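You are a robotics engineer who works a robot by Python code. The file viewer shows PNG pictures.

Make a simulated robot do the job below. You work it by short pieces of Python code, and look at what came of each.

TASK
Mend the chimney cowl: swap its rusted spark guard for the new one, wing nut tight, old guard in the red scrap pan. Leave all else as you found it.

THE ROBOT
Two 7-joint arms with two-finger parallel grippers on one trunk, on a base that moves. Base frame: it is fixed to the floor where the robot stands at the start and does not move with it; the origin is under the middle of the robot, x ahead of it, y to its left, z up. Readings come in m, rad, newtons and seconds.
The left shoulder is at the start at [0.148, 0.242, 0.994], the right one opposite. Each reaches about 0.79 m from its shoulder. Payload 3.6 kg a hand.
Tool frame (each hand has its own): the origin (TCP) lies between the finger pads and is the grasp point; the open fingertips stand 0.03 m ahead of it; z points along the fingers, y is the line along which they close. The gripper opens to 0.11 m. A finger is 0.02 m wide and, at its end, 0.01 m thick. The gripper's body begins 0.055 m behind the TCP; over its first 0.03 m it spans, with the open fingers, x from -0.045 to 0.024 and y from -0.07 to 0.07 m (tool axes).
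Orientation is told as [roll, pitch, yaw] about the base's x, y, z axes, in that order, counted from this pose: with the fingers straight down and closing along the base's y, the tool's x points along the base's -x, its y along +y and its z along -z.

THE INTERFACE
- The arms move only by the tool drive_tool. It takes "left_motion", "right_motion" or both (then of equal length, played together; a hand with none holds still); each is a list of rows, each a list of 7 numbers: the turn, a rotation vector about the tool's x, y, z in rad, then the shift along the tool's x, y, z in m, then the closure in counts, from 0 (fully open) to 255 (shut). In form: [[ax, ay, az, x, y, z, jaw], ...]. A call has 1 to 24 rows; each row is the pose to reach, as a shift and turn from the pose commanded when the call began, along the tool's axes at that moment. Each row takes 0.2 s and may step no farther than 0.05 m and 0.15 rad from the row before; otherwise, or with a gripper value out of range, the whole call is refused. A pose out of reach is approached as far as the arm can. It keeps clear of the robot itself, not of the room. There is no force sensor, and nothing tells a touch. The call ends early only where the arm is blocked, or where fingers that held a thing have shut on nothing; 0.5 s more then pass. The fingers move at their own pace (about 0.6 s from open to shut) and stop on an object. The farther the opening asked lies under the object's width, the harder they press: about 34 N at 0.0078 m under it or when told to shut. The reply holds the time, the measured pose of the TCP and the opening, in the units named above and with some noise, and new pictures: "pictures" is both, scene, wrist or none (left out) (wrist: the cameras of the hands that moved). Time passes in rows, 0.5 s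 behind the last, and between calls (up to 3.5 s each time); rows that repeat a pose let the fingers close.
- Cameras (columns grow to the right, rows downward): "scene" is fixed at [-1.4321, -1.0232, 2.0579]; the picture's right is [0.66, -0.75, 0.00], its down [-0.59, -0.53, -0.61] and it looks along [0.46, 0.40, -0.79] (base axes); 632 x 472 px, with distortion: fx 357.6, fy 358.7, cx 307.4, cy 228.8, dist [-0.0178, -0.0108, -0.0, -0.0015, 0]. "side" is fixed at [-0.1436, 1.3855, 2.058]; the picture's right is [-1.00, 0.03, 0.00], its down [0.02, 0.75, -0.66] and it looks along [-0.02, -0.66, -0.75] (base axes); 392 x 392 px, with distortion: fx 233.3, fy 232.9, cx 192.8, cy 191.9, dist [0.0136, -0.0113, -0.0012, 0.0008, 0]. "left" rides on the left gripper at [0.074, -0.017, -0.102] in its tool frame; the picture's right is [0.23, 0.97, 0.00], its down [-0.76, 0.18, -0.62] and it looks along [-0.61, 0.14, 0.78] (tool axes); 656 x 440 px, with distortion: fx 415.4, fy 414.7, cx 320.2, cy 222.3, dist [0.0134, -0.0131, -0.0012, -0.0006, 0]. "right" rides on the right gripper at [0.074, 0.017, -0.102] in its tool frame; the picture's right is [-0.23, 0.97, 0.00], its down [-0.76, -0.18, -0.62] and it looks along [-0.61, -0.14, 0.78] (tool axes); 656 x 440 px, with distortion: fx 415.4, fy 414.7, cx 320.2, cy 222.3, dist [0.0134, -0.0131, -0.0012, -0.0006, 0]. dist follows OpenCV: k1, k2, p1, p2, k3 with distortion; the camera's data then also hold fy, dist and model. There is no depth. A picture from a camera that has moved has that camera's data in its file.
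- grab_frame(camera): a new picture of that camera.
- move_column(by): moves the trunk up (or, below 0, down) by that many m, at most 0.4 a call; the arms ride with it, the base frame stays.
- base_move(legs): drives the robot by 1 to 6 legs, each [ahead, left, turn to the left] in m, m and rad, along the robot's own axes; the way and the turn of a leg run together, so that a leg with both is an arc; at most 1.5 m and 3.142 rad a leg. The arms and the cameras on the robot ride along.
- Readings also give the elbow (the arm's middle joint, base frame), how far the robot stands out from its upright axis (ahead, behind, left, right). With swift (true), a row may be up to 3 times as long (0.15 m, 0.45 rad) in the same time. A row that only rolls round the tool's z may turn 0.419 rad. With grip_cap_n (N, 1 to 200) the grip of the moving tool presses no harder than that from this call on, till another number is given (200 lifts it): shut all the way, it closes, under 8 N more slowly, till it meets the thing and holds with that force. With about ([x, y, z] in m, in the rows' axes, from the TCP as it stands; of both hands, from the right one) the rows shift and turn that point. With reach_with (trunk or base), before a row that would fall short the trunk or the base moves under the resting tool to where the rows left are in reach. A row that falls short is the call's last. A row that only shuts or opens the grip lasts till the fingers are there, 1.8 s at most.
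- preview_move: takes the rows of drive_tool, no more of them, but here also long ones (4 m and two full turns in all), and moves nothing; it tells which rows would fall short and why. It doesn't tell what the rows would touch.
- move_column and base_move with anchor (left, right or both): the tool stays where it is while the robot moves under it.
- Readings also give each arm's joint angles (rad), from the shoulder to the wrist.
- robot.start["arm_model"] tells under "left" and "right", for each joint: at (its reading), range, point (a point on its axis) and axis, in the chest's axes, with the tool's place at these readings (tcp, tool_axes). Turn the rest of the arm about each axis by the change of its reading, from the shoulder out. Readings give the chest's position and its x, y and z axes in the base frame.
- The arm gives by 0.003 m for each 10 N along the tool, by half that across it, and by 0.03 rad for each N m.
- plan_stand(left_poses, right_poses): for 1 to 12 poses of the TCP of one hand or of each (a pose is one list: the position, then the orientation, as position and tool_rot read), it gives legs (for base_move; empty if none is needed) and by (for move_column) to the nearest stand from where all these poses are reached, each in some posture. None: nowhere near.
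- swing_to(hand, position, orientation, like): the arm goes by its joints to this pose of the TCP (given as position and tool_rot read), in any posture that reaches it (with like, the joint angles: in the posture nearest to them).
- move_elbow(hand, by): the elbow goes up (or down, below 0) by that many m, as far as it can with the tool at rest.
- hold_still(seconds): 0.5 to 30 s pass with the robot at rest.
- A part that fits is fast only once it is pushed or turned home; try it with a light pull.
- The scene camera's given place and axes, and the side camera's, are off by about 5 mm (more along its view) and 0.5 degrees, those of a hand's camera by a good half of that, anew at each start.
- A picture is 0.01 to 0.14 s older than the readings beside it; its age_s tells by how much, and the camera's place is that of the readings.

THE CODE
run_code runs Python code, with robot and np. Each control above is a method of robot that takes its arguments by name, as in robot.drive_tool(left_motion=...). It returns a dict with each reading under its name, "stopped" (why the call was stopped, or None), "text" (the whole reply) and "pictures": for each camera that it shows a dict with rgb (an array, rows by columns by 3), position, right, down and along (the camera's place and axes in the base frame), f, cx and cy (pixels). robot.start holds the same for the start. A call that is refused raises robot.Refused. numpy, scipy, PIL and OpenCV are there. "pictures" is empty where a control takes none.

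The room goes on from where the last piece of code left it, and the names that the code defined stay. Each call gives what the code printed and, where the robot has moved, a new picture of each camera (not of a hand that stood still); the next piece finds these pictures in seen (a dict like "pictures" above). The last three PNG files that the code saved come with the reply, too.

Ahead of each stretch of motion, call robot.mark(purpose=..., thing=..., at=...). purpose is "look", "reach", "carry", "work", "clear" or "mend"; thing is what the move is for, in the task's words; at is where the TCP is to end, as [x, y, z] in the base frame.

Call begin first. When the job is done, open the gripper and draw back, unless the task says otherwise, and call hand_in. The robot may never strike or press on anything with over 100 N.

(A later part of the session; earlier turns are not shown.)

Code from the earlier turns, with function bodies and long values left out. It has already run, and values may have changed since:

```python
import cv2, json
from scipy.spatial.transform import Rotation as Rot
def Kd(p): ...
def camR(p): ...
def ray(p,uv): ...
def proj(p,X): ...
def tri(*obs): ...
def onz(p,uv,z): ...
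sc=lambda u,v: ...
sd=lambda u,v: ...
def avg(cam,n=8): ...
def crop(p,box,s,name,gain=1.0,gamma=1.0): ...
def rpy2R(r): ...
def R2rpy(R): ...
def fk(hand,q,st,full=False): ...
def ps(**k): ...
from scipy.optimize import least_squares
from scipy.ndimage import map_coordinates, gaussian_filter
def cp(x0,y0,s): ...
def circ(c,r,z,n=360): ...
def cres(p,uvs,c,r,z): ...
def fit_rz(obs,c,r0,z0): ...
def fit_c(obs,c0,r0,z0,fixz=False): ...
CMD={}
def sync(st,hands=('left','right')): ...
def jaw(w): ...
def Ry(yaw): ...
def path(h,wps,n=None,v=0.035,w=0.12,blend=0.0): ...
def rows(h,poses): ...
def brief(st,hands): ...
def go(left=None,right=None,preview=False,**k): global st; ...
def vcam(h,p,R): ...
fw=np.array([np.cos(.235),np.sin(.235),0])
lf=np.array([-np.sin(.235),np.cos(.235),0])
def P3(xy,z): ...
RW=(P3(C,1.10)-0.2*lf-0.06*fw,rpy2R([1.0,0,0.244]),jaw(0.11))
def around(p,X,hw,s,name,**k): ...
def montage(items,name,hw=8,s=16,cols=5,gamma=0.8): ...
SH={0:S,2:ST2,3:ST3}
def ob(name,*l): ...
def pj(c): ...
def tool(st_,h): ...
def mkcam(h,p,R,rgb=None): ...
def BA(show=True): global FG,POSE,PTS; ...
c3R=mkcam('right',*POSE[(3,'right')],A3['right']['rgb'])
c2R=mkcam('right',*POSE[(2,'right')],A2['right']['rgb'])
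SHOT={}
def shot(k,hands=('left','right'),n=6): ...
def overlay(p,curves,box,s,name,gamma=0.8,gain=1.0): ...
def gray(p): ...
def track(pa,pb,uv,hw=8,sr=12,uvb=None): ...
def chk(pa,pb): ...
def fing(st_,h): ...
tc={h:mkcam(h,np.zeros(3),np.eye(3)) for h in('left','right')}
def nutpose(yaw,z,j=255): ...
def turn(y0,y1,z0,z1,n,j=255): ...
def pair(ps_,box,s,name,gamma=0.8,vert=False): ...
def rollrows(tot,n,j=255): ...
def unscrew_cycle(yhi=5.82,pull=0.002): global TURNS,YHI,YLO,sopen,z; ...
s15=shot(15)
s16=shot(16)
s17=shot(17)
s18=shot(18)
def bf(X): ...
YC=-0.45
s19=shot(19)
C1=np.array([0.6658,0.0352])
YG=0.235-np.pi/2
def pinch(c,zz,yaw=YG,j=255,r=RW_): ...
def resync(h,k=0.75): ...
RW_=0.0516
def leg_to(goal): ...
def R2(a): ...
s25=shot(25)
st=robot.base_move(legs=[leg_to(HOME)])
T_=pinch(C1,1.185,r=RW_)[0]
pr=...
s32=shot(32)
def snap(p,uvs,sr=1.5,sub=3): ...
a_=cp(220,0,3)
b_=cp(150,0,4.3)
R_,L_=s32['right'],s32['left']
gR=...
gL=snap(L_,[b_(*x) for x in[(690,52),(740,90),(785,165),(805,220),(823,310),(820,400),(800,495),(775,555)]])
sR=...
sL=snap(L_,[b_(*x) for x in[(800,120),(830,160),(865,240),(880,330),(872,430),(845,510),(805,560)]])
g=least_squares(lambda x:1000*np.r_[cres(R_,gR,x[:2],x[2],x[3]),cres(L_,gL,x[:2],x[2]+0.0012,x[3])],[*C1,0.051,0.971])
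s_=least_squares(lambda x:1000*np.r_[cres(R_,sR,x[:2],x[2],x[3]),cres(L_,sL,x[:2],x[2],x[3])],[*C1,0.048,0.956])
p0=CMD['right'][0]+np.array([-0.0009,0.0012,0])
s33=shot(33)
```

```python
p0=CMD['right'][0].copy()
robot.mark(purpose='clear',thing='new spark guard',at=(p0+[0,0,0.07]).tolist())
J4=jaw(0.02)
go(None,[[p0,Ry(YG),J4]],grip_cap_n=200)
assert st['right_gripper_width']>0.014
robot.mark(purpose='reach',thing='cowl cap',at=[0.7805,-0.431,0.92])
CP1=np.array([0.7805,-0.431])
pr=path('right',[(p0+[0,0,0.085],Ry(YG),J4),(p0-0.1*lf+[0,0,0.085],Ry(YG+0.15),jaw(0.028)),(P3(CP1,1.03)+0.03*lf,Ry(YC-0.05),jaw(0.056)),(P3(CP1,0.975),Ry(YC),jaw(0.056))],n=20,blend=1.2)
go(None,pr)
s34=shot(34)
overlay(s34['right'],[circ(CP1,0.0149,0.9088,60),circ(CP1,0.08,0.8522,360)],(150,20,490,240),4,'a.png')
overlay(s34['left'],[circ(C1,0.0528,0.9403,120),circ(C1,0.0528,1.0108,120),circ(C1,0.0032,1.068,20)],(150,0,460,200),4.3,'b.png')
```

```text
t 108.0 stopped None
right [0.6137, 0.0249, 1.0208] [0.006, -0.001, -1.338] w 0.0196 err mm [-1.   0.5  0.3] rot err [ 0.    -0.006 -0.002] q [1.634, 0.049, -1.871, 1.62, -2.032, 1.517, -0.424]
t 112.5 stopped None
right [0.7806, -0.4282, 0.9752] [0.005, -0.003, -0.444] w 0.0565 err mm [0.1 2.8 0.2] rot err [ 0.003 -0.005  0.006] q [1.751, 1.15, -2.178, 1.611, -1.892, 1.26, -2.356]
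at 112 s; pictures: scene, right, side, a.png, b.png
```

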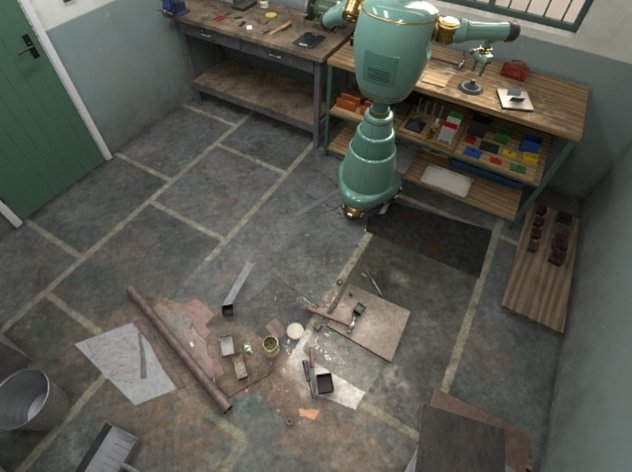

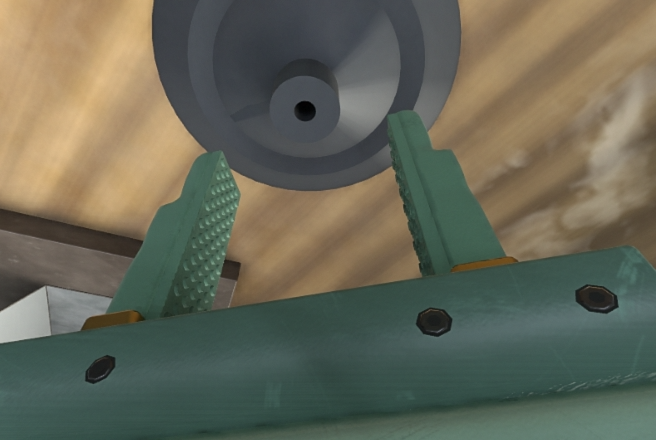

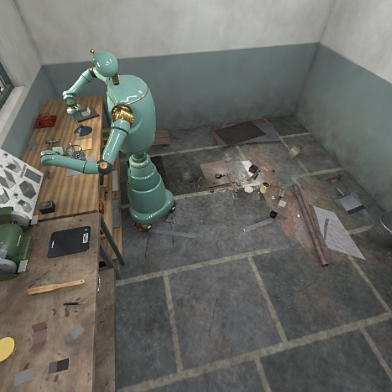

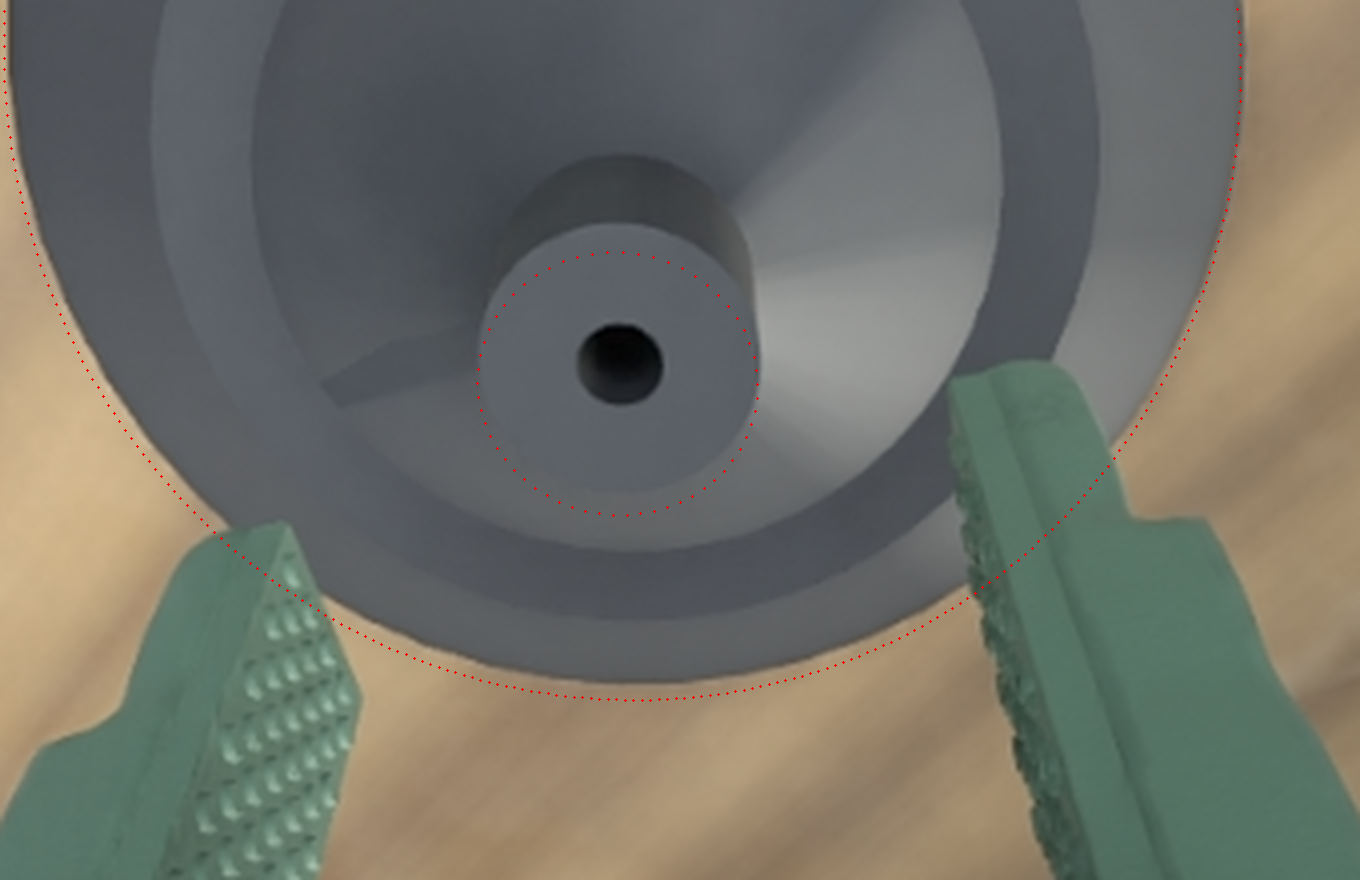

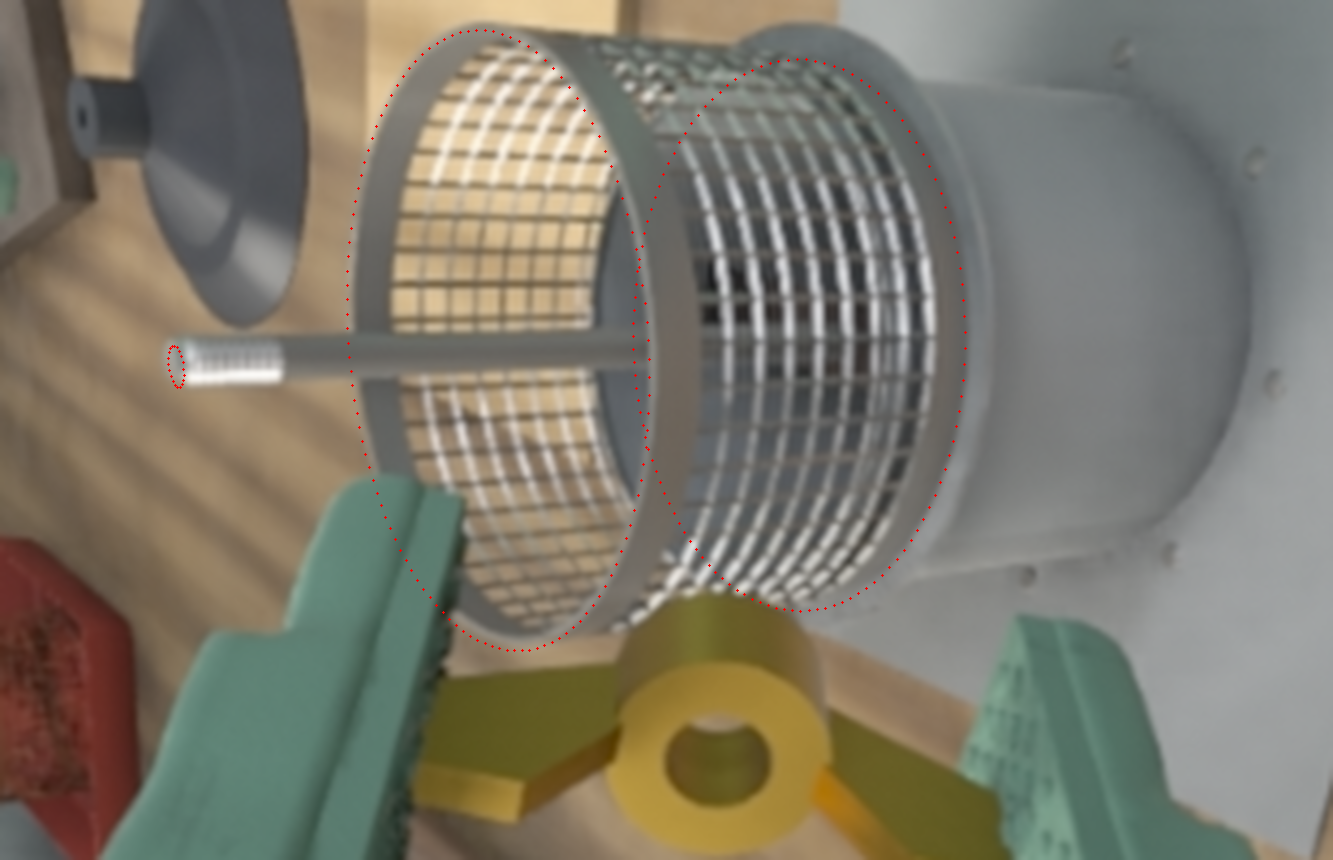

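```python
a_=cp(150,20,4)
kp=snap(s34['right'],[a_(*x) for x in[(480,370),(492,300),(545,243),(620,222),(695,245),(748,305),(761,375),(730,445),(670,483)]])
rp=snap(s34['right'],[a_(*x) for x in[(9,60),(25,190),(85,335),(180,475)]])+snap(s34['right'],[a_(*x) for x in[(360,615),(490,663),(640,683),(800,662),(940,598)]])+snap(s34['right'],[a_(*x) for x in[(1140,405),(1205,270),(1240,130),(1244,30)]])
x,e=fit_c([(s34['right'],kp)],CP1,0.015,0.9088,True);print(x,e,fit_c([(s34['right'],rp)],CP1,0.08,0.8522,True))
d=x[:2]-np.array(st['right_position'][:2]);print(d)
G2=CMD['right'][0][:2]+d
pr=path('right',[(P3(G2,0.9203),Ry(YC),jaw(0.044))],n=5);pr.append([P3(G2,0.9203),Ry(YC),255])
go(None,pr)
s35=shot(35,('right',));print(track(s19['right'],s35['right'],(308,184),18,12),track(s19['right'],s35['right'],(452,200),12,12))
```

```text
[ 0.7784 -0.4289  0.0149  0.9088] 0.14 (array([ 0.7788, -0.429 ,  0.0795,  0.8522]), np.float64(0.06))
[-0.0022 -0.0007]
t 114.6 stopped None
right [0.7812, -0.4297, 0.921] [0.003, 0.002, -0.446] w 0.0301 err mm [2.9 2.  0.7] rot err [0.004 0.001 0.004] q [1.593, 1.089, -2.159, 1.515, -1.857, 1.114, -2.318]
[0.6  0.54 0.98] [0.46 0.42 0.96]
at 115 s; pictures: scene, right, side
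```

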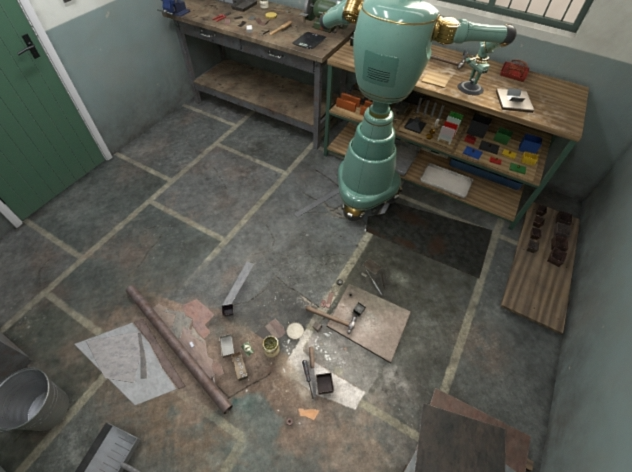

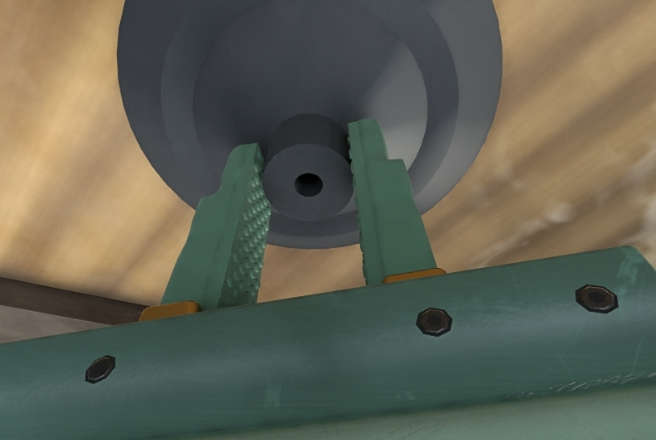

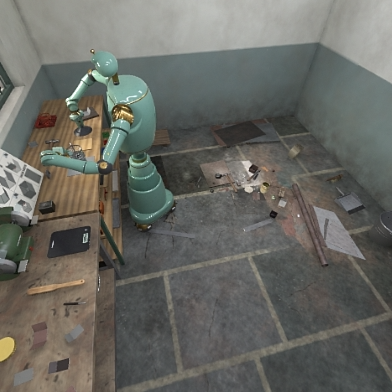

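```python
CMD['right'][0]+=np.array([0.0003,0.0012,0.0004])
C2=np.array([0.6657,0.0350])
robot.mark(purpose='carry',thing='cowl cap',at=P3(C2,1.065).tolist())
p0=CMD['right'][0].copy()
pr=path('right',[(p0+[0,0,0.1],Ry(YC),255),(P3(C2,1.165)-0.2*lf,Ry(-0.05),255),(P3(C2,1.172),Ry(0.244),255),(P3(C2,1.135),Ry(0.244),255)],n=23,blend=1.0)
print(np.array([bf(p[0]-P3(C1,0)) for p in pr])[:,1:].tolist())
go(None,pr)
s36=shot(36)
p_,R_=tool(st,'right')
overlay(s36['left'],[fing(st,'right'),circ(C2,0.08,p_[2]-0.068,200),circ(C2,0.0149,p_[2]-0.0335,40),circ(C2,0.0528,0.9403,120)],(0,0,420,240),3.2,'b.png')
pair([s16['right'],s36['right']],(0,0,656,340),1.8,'a.png',vert=True)
```

```text
[[-0.479, 0.937], [-0.479, 0.956], [-0.479, 0.978], [-0.476, 1.002], [-0.465, 1.023], [-0.444, 1.039], [-0.416, 1.053], [-0.387, 1.068], [-0.357, 1.084], [-0.326, 1.1], [-0.294, 1.116], [-0.263, 1.132], [-0.232, 1.149], [-0.2, 1.161], [-0.167, 1.166], [-0.134, 1.167], [-0.103, 1.168], [-0.073, 1.169], [-0.046, 1.17], [-0.023, 1.169], [-0.009, 1.161], [-0.0, 1.151], [-0.0, 1.135]]
t 119.6 stopped None
right [0.6648, 0.0345, 1.1321] [-0.001, 0.002, 0.248] w 0.0301 err mm [-0.9 -0.5 -2.9] rot err [-0.001  0.002  0.004] q [1.89, 0.045, -1.836, 1.461, -1.768, 1.63, -2.276]
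at 120 s; pictures: scene, right, side, b.png, a.png
```

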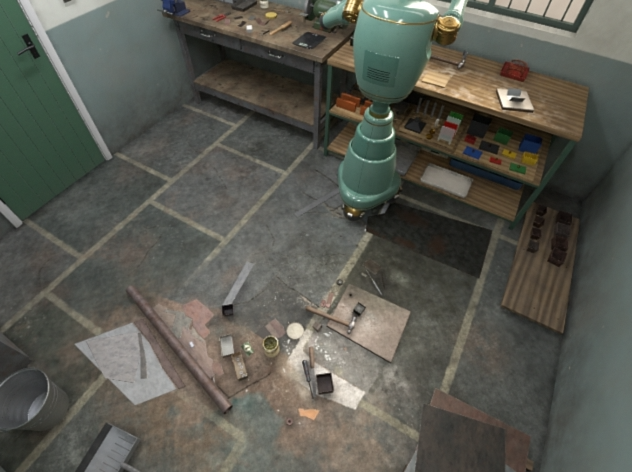

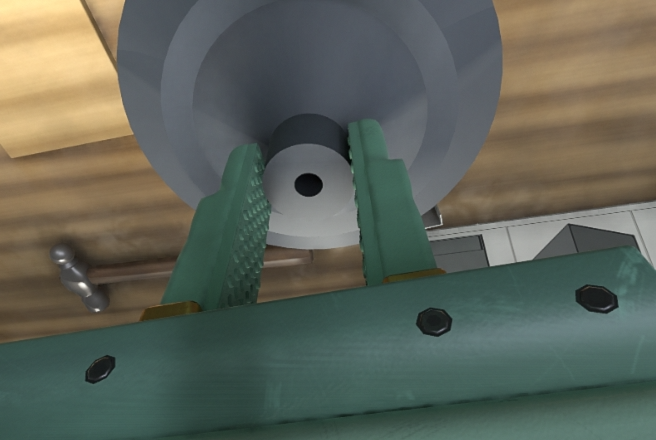

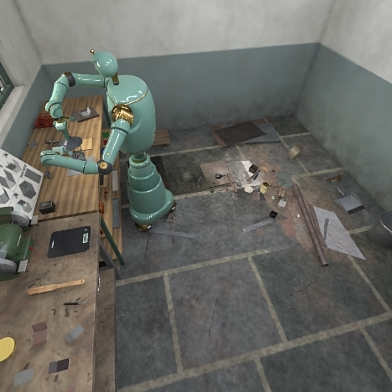

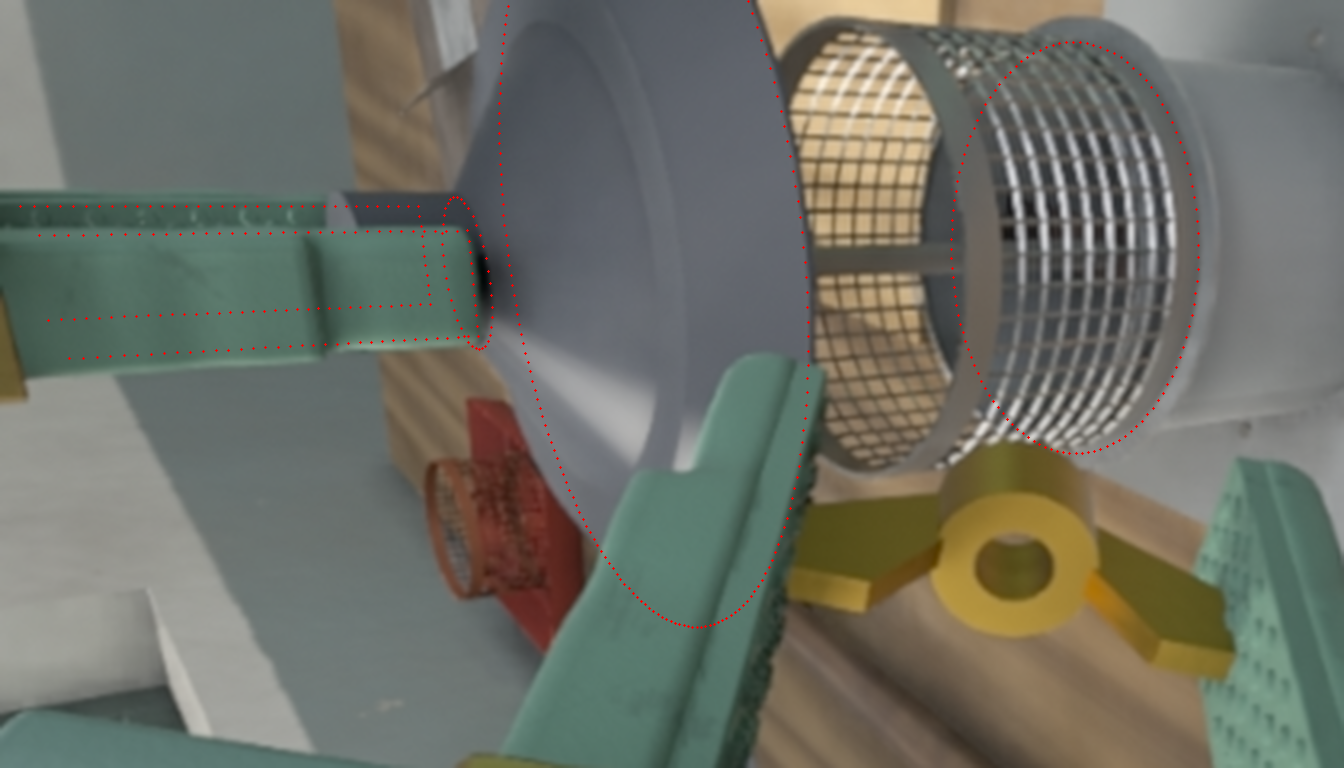

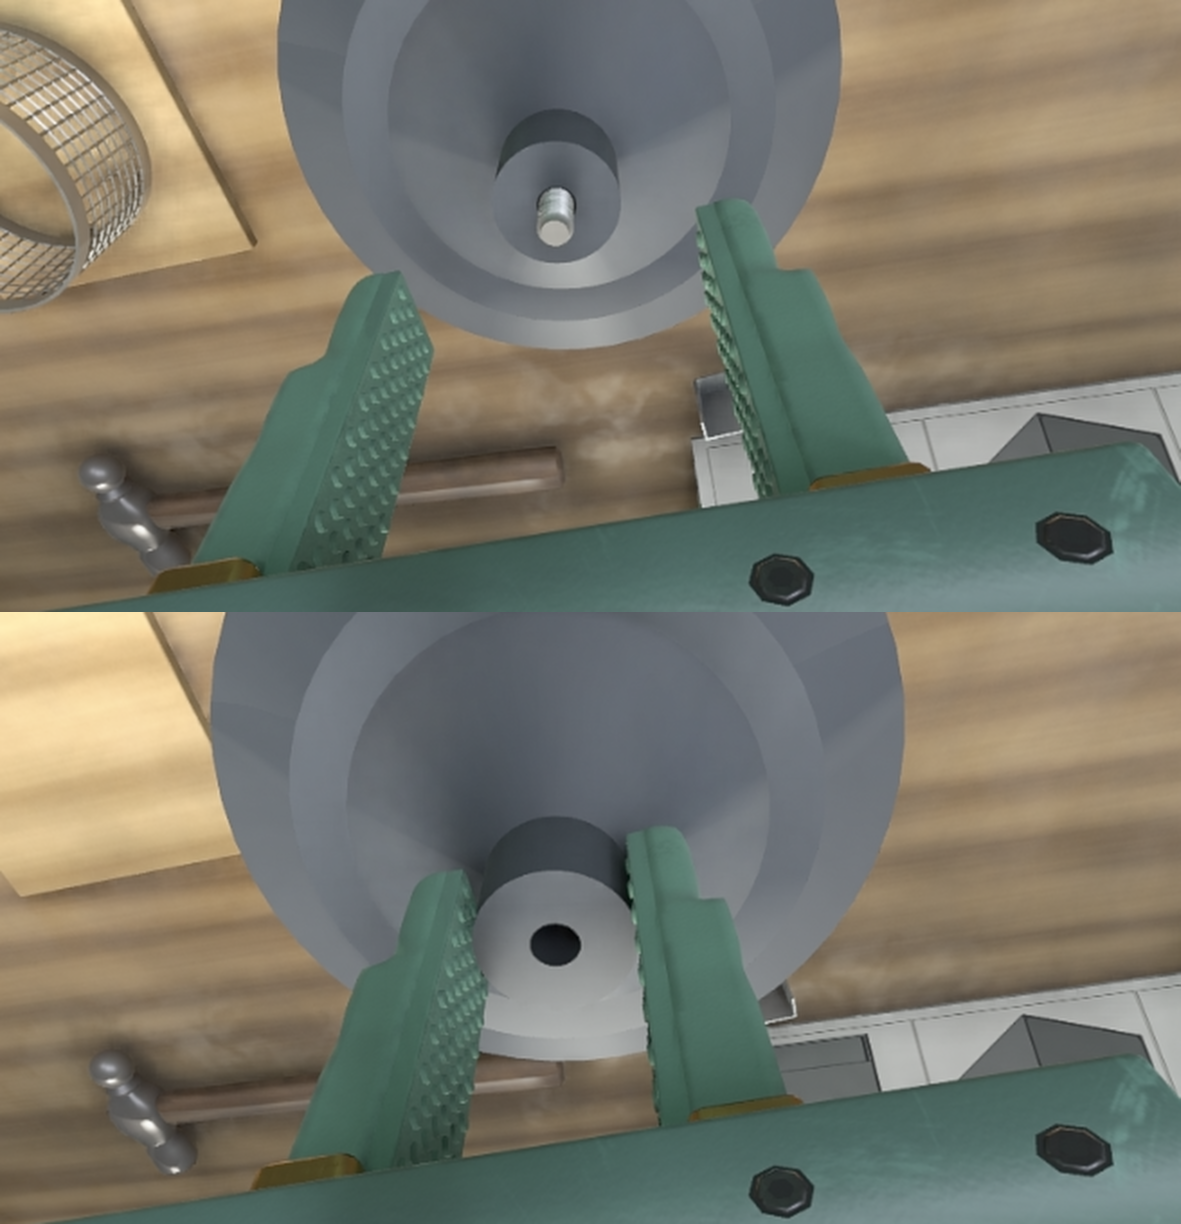

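```python
def rect(p,c,z,half=0.05,res=0.0005):
    n=int(2*half/res)+1;g=np.linspace(-half,half,n);X,Y=np.meshgrid(g,g)
    uv=proj(p,np.c_[X.ravel()+c[0],Y.ravel()+c[1],np.full(n*n,z)]).reshape(n,n,2).astype(np.float32)
    return cv2.remap(gray(p),uv[...,0],uv[...,1],cv2.INTER_CUBIC)
def lshift(pa,pb,c,z,hw=0.018):
    a=rect(pa,c,z,hw);b=rect(pb,c,z,hw+0.008);m=cv2.matchTemplate(b,a,cv2.TM_CCOEFF_NORMED);m=cv2.resize(m,None,fx=5,fy=5,interpolation=cv2.INTER_CUBIC);j,i=np.unravel_index(m.argmax(),m.shape)
    return np.round([(i-(m.shape[1]-1)/2)*0.1,(j-(m.shape[0]-1)/2)*0.1,m.max()],2)
ham,e=tri((c2R,(184,260)),(s16['right'],(56,263)),(s17['right'],(33,297)),(s18['right'],(73,240)),(s25['left'],(210,83)));print(ham,e)
pos,e=tri((s16['right'],(578,230)),(s18['right'],(557,205)),(c3R,(410,177)));print(pos,e)
for k in(16,17,18): print(k,SH[k]['right_position'],SH[k]['right_tool_rot'],lshift(SHOT[k]['right'],s36['right'],ham,ham[2]),lshift(SHOT[k]['right'],s36['right'],pos,pos[2],0.02))
print('stud in 16',onz(s16['right'],cp(150,20,4)(633,437),1.068))
def lat(p,uv,c=C2):
    o,v=ray(p,uv);n=np.array([-v[1],v[0]]);n/=np.linalg.norm(n);return 1000*n@(o[:2]-c),n
b_=cp(0,0,3.2);L_=s36['left']
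print('knob edge',[lat(L_,u)[0].round(1) for u in snap(L_,[b_(370,191),b_(400,191),b_(430,191)])])
print('finger edges',[lat(L_,u)[0].round(1) for u in snap(L_,[b_(370,227),b_(400,227),b_(430,227)])])
print('stud edges',[lat(L_,u)[0].round(1) for u in snap(L_,[b_(835,247),b_(865,246),b_(895,245)])],[lat(L_,u)[0].round(1) for u in snap(L_,[b_(835,279),b_(865,277),b_(895,276)])],lat(L_,b_(835,262))[1])
print('stud top',lat(L_,cp(150,0,4.3)(174,361)),track(s34['left'],L_,(446,89),8,8))
kp=snap(s36['right'],[(264,181),(271,160),(288,148),(308,144),(329,148),(345,160)]);print(fit_c([(tc['right'],kp)],[0,0],0.015,0.0115,True),onz(tc['right'],(308.3,184.6),0.0115))
rp=snap(s36['right'],[(121,20),(117,60),(122,110),(142,160),(180,207)])+snap(s36['right'],[(280,246),(310,249),(345,247)])+snap(s36['right'],[(440,198),(472,160),(495,110),(502,60),(497,15)])
print(fit_c([(tc['right'],rp)],[0,0],0.08,0.068,True))
```

```text
[ 0.9414 -0.2676  0.8664] [[-0.7, -1.0], [-0.3, 0.6], [-1.2, 2.8], [1.8, -1.5], [0.3, -0.1]]
[0.8282 0.2704 0.939 ] [[-0.2, 4.7], [0.2, -2.1], [-0.9, -1.1]]
16 [0.6663, 0.0359, 1.1187] [-0.001, 0.0, 0.241] [-2.8   1.7   0.99] [ 0.3  -0.1   0.99]
17 [0.6662, 0.0347, 1.0653] [0.002, 0.001, 0.24] [-1.7   1.2   0.98] [-4.3   8.2   0.25]
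18 [0.6677, 0.0335, 1.165] [0.002, 0.002, 0.24] [-1.1   2.7   0.99] [-6.9  -2.8   0.98]
stud in 16 [0.6656 0.0352 1.068 ]
knob edge [np.float64(-15.8), np.float64(-15.9), np.float64(-15.8)]
finger edges [np.float64(-9.3), np.float64(-9.4), np.float64(-9.3)]
stud edges [np.float64(-4.4), np.float64(-4.5), np.float64(-4.5)] [np.float64(3.0), np.float64(2.6), np.float64(2.9)] [0.9081 0.4189]
stud top (np.float64(-0.42393078566807735), array([0.9079, 0.4192])) [-0.03  0.14  1.  ]
(array([0.0006, 0.0005, 0.0146, 0.0115]), np.float64(0.06)) [0.0004 0.0004 0.0115]
(array([-0.0003, -0.0007,  0.0795,  0.068 ]), np.float64(1.06))
at 120 s; pictures: none, as the robot has not moved
```

```python
CMD['right'][0][2]=1.1332
p0=CMD['right'][0]+np.array([0.0001,0.0008,0])
go(None,[[P3(p0,zz),Ry(0.244),255] for zz in(1.127,1.119,1.112,1.107,1.103,1.100,1.097)])
s37=shot(37)
p_,R_=tool(st,'right')
overlay(s37['left'],[fing(st,'right'),circ(C2,0.08,p_[2]-0.068,200),circ(C2,0.0149,p_[2]-0.0335,40),circ(C2,0.0528,0.9403,120)],(0,0,420,240),3.2,'b.png')
pair([s36['right'],s37['right']],(240,100,380,260),5,'a.png')
print(track(s36['left'],s37['left'],(446,89),8,8),track(s36['right'],s37['right'],(308,184),18,12))
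```

```text
t 121.5 stopped None
right [0.6675, 0.036, 1.0964] [-0.001, 0.002, 0.247] w 0.0301 err mm [ 1.7  0.2 -0.6] rot err [-0.001  0.002  0.003] q [1.824, 0.033, -1.868, 1.452, -1.801, 1.571, -2.243]
[-0.16 -0.16  0.99] [0.01 0.01 1.  ]
at 121 s; pictures: scene, right, side, b.png, a.png
```

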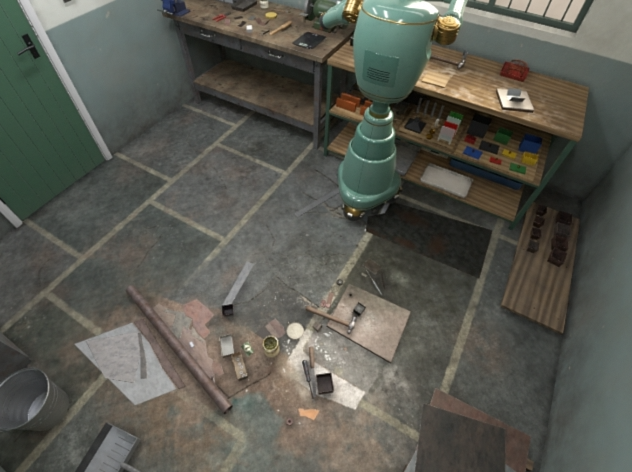

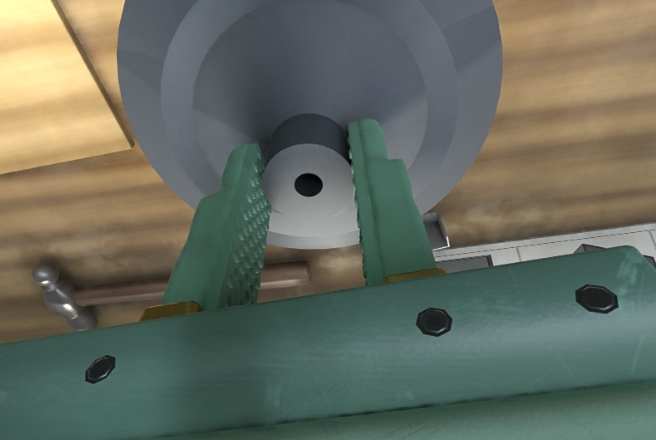

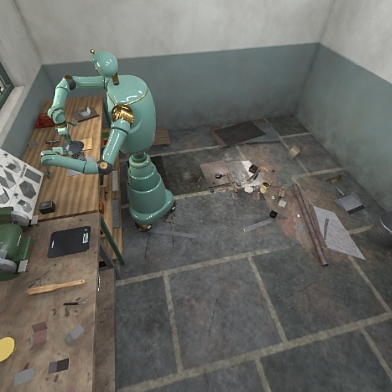

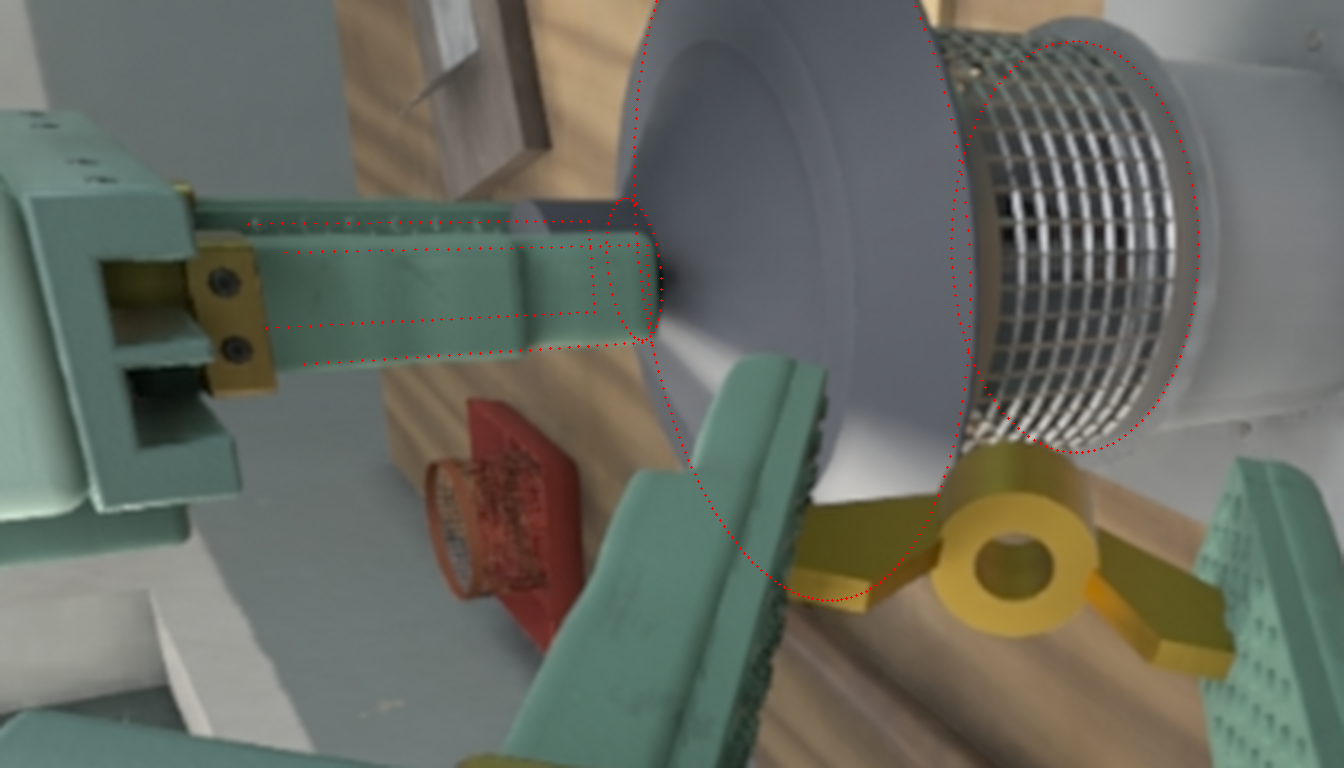

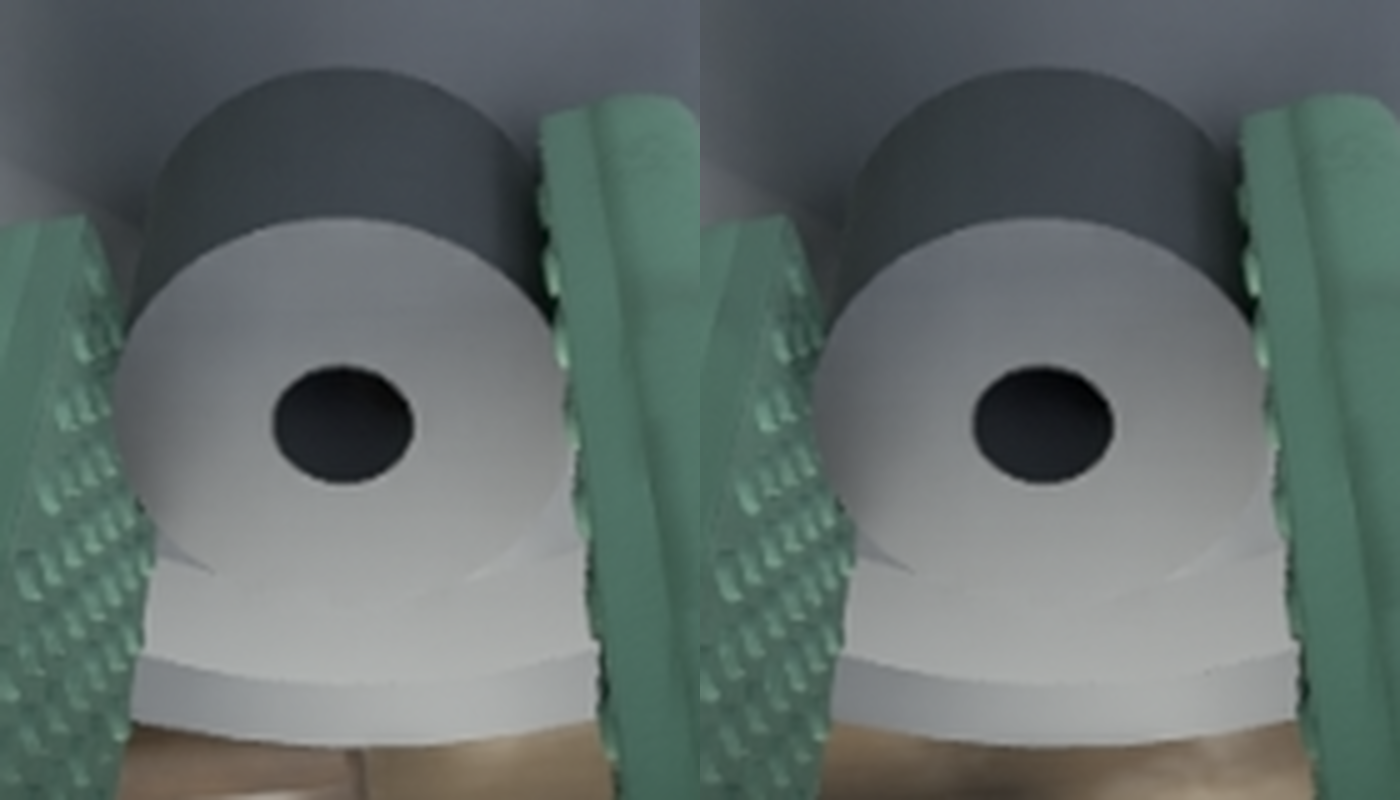

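```python
p0=CMD['right'][0]+np.array([-0.0004,-0.0002,0])
go(None,[[P3(p0,zz),Ry(0.244),255] for zz in(1.093,1.088,1.082,1.076,1.071,1.067,1.064)])
s38=shot(38)
pair([s17['right'],s38['right']],(240,100,380,260),5,'a.png')
overlay(s38['left'],[circ(C2,0.08,0.9972,200),circ(C2,0.0528,0.9403,120)],(150,0,460,200),4.3,'b.png')
print(track(s36['left'],s38['left'],(446,89),8,8))
```

```text
t 123.3 stopped None
right [0.6645, 0.0363, 1.066] [0.001, 0.0, 0.247] w 0.0301 err mm [-0.9  0.7  2. ] rot err [0.001 0.    0.003] q [1.766, 0.026, -1.895, 1.445, -1.833, 1.518, -2.211]
[ 0.03 -0.07  0.99]
at 123 s; pictures: scene, right, side, a.png, b.png
```

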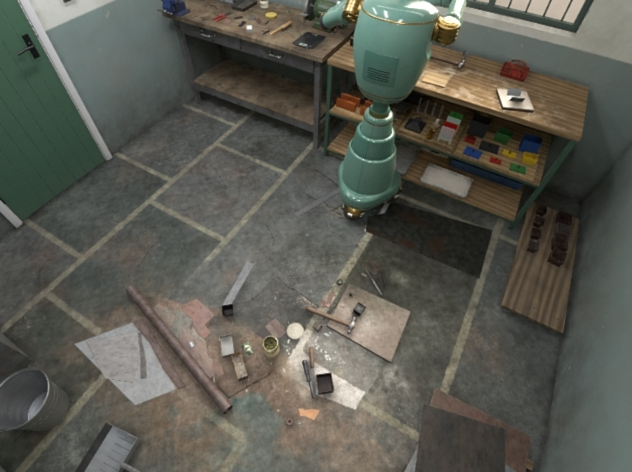

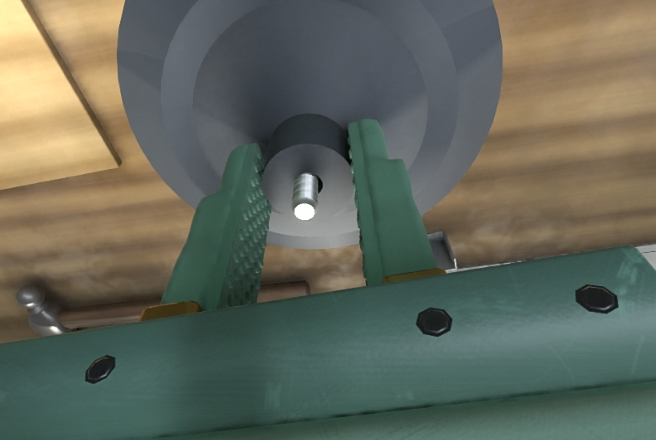

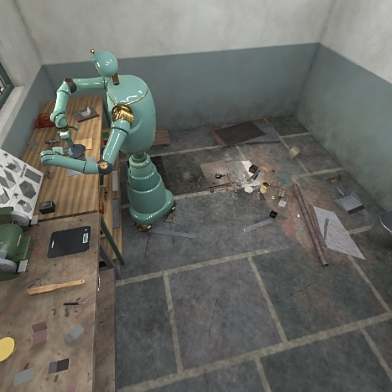

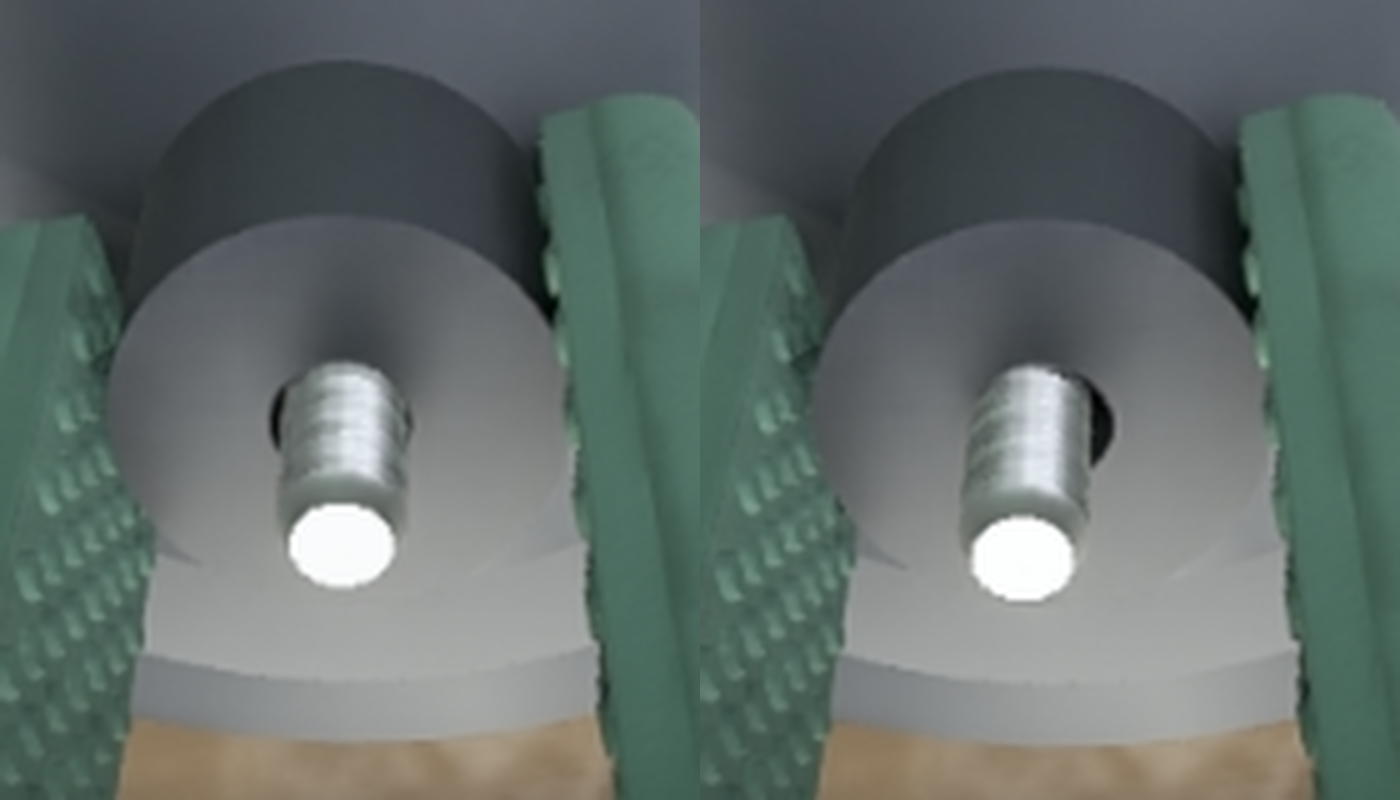

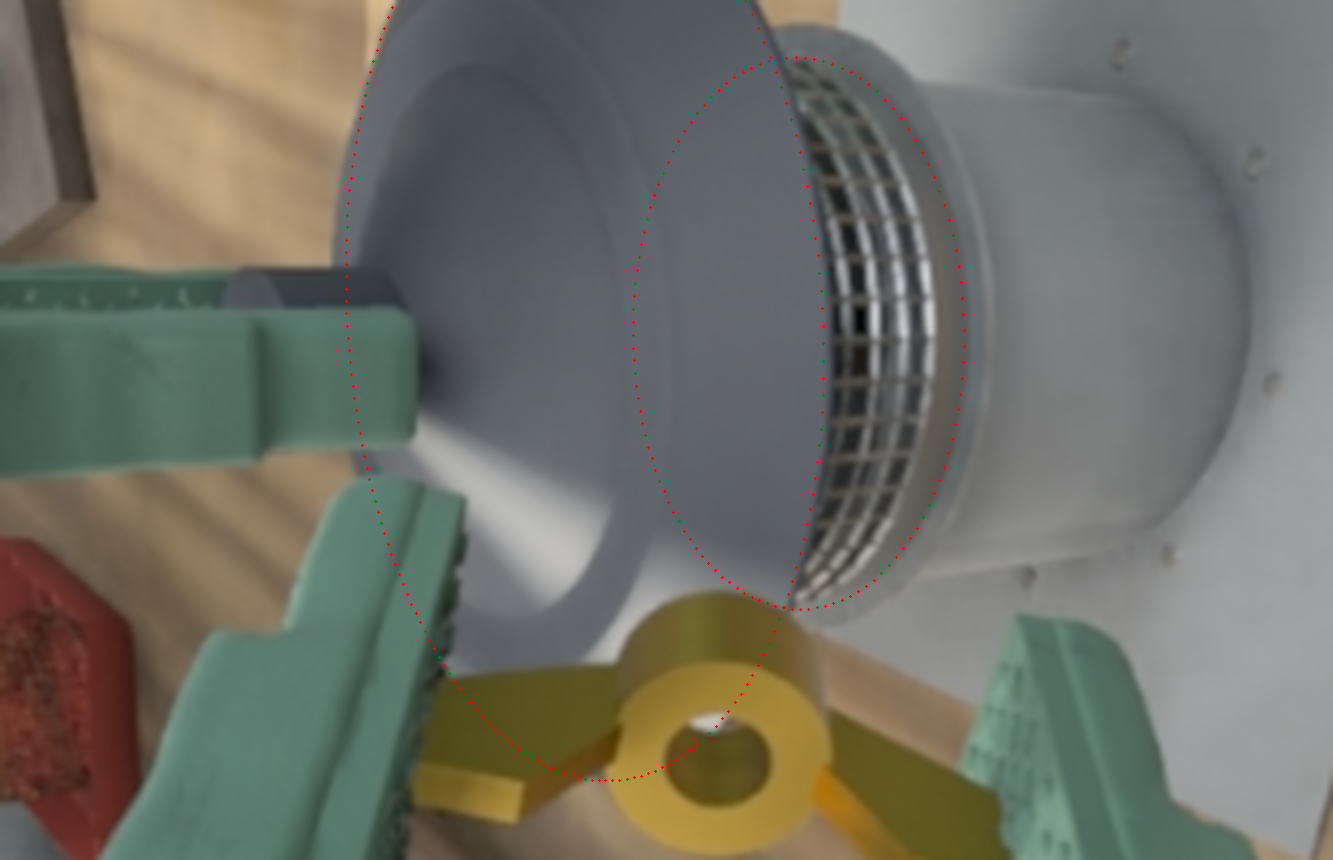

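```python
p0=CMD['right'][0]-0.0008*lf+[0,0,0.0006]
robot.mark(purpose='clear',thing='cowl cap',at=RW[0].tolist())
go(None,[[p0,Ry(0.244),255],[p0,Ry(0.244),jaw(0.05)]])
assert st['right_gripper_width']>0.045
s39=shot(39);pair([s38['right'],s39['right']],(240,100,380,260),5,'a.png')
# left command from the mean of its resting readings
CMD['left'][0]=np.mean([SH[k]['left_position'] for k in range(30,40)],0);CMD['left'][1]=Rot.from_matrix([rpy2R(SH[k]['left_tool_rot']) for k in range(30,40)]).mean().as_matrix()
AX=C2.copy();OFF=np.array([-0.0004,0,0]);YHI=5.80;YLO=YHI-2*np.pi
n=15
pr=path('right',[(p0+[0,0,0.055],Ry(0.244),jaw(0.06)),(P3(C2,1.135)-0.06*lf-0.015*fw,rpy2R([0.28,0,0.244]),jaw(0.07)),RW],n=n,blend=1.0)
pl=[CMD['left']]*3+path('left',[(P3(C2,1.135)+0.05*lf,rpy2R([-0.22,0,-0.35]),255),nutpose(YHI,1.113)],n=n-3,blend=1.2)
print([round(float((a[0]-b[0])@lf),3) for a,b in zip(pl,pr)])
go(pl,pr,preview=True)
robot.mark(purpose='carry',thing='wing nut',at=P3(C2,1.086).tolist())
go(pl,pr)
s40=shot(40)
pair([s15['left'],s40['left']],(250,40,390,210),5,'b.png');pair([s15['right'],s40['right']],(380,50,500,140),5.8,'c.png')
```

```text
t 124.1 stopped None
right [0.6648, 0.0347, 1.0642] [0.002, -0.001, 0.246] w 0.0502 err mm [-0.8 -0.1 -0.4] rot err [ 0.002 -0.     0.002] q [1.763, 0.028, -1.897, 1.449, -1.836, 1.511, -2.206]
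[0.201, 0.202, 0.207, 0.208, 0.212, 0.215, 0.217, 0.217, 0.215, 0.213, 0.211, 0.208, 0.206, 0.204, 0.202]
every row is in reach
t 127.6 stopped None
left [0.6667, 0.0347, 1.1136] [-0.002, -0.004, -0.481] w 0.0449 err mm [ 1.4 -0.5  0.6] rot err [-0.004 -0.003  0.002] q [1.414, 0.314, -1.302, 1.689, -2.552, 2.229, 2.941]
right [0.6546, -0.1773, 1.1013] [1.0, 0.0, 0.241] w 0.11 err mm [ 0.4 -1.8  1.3] rot err [-0.    -0.    -0.003] q [1.257, 1.204, -1.468, 2.087, -1.173, 0.874, -2.918]
at 128 s; pictures: scene, right, left, side, a.png, b.png, c.png
```

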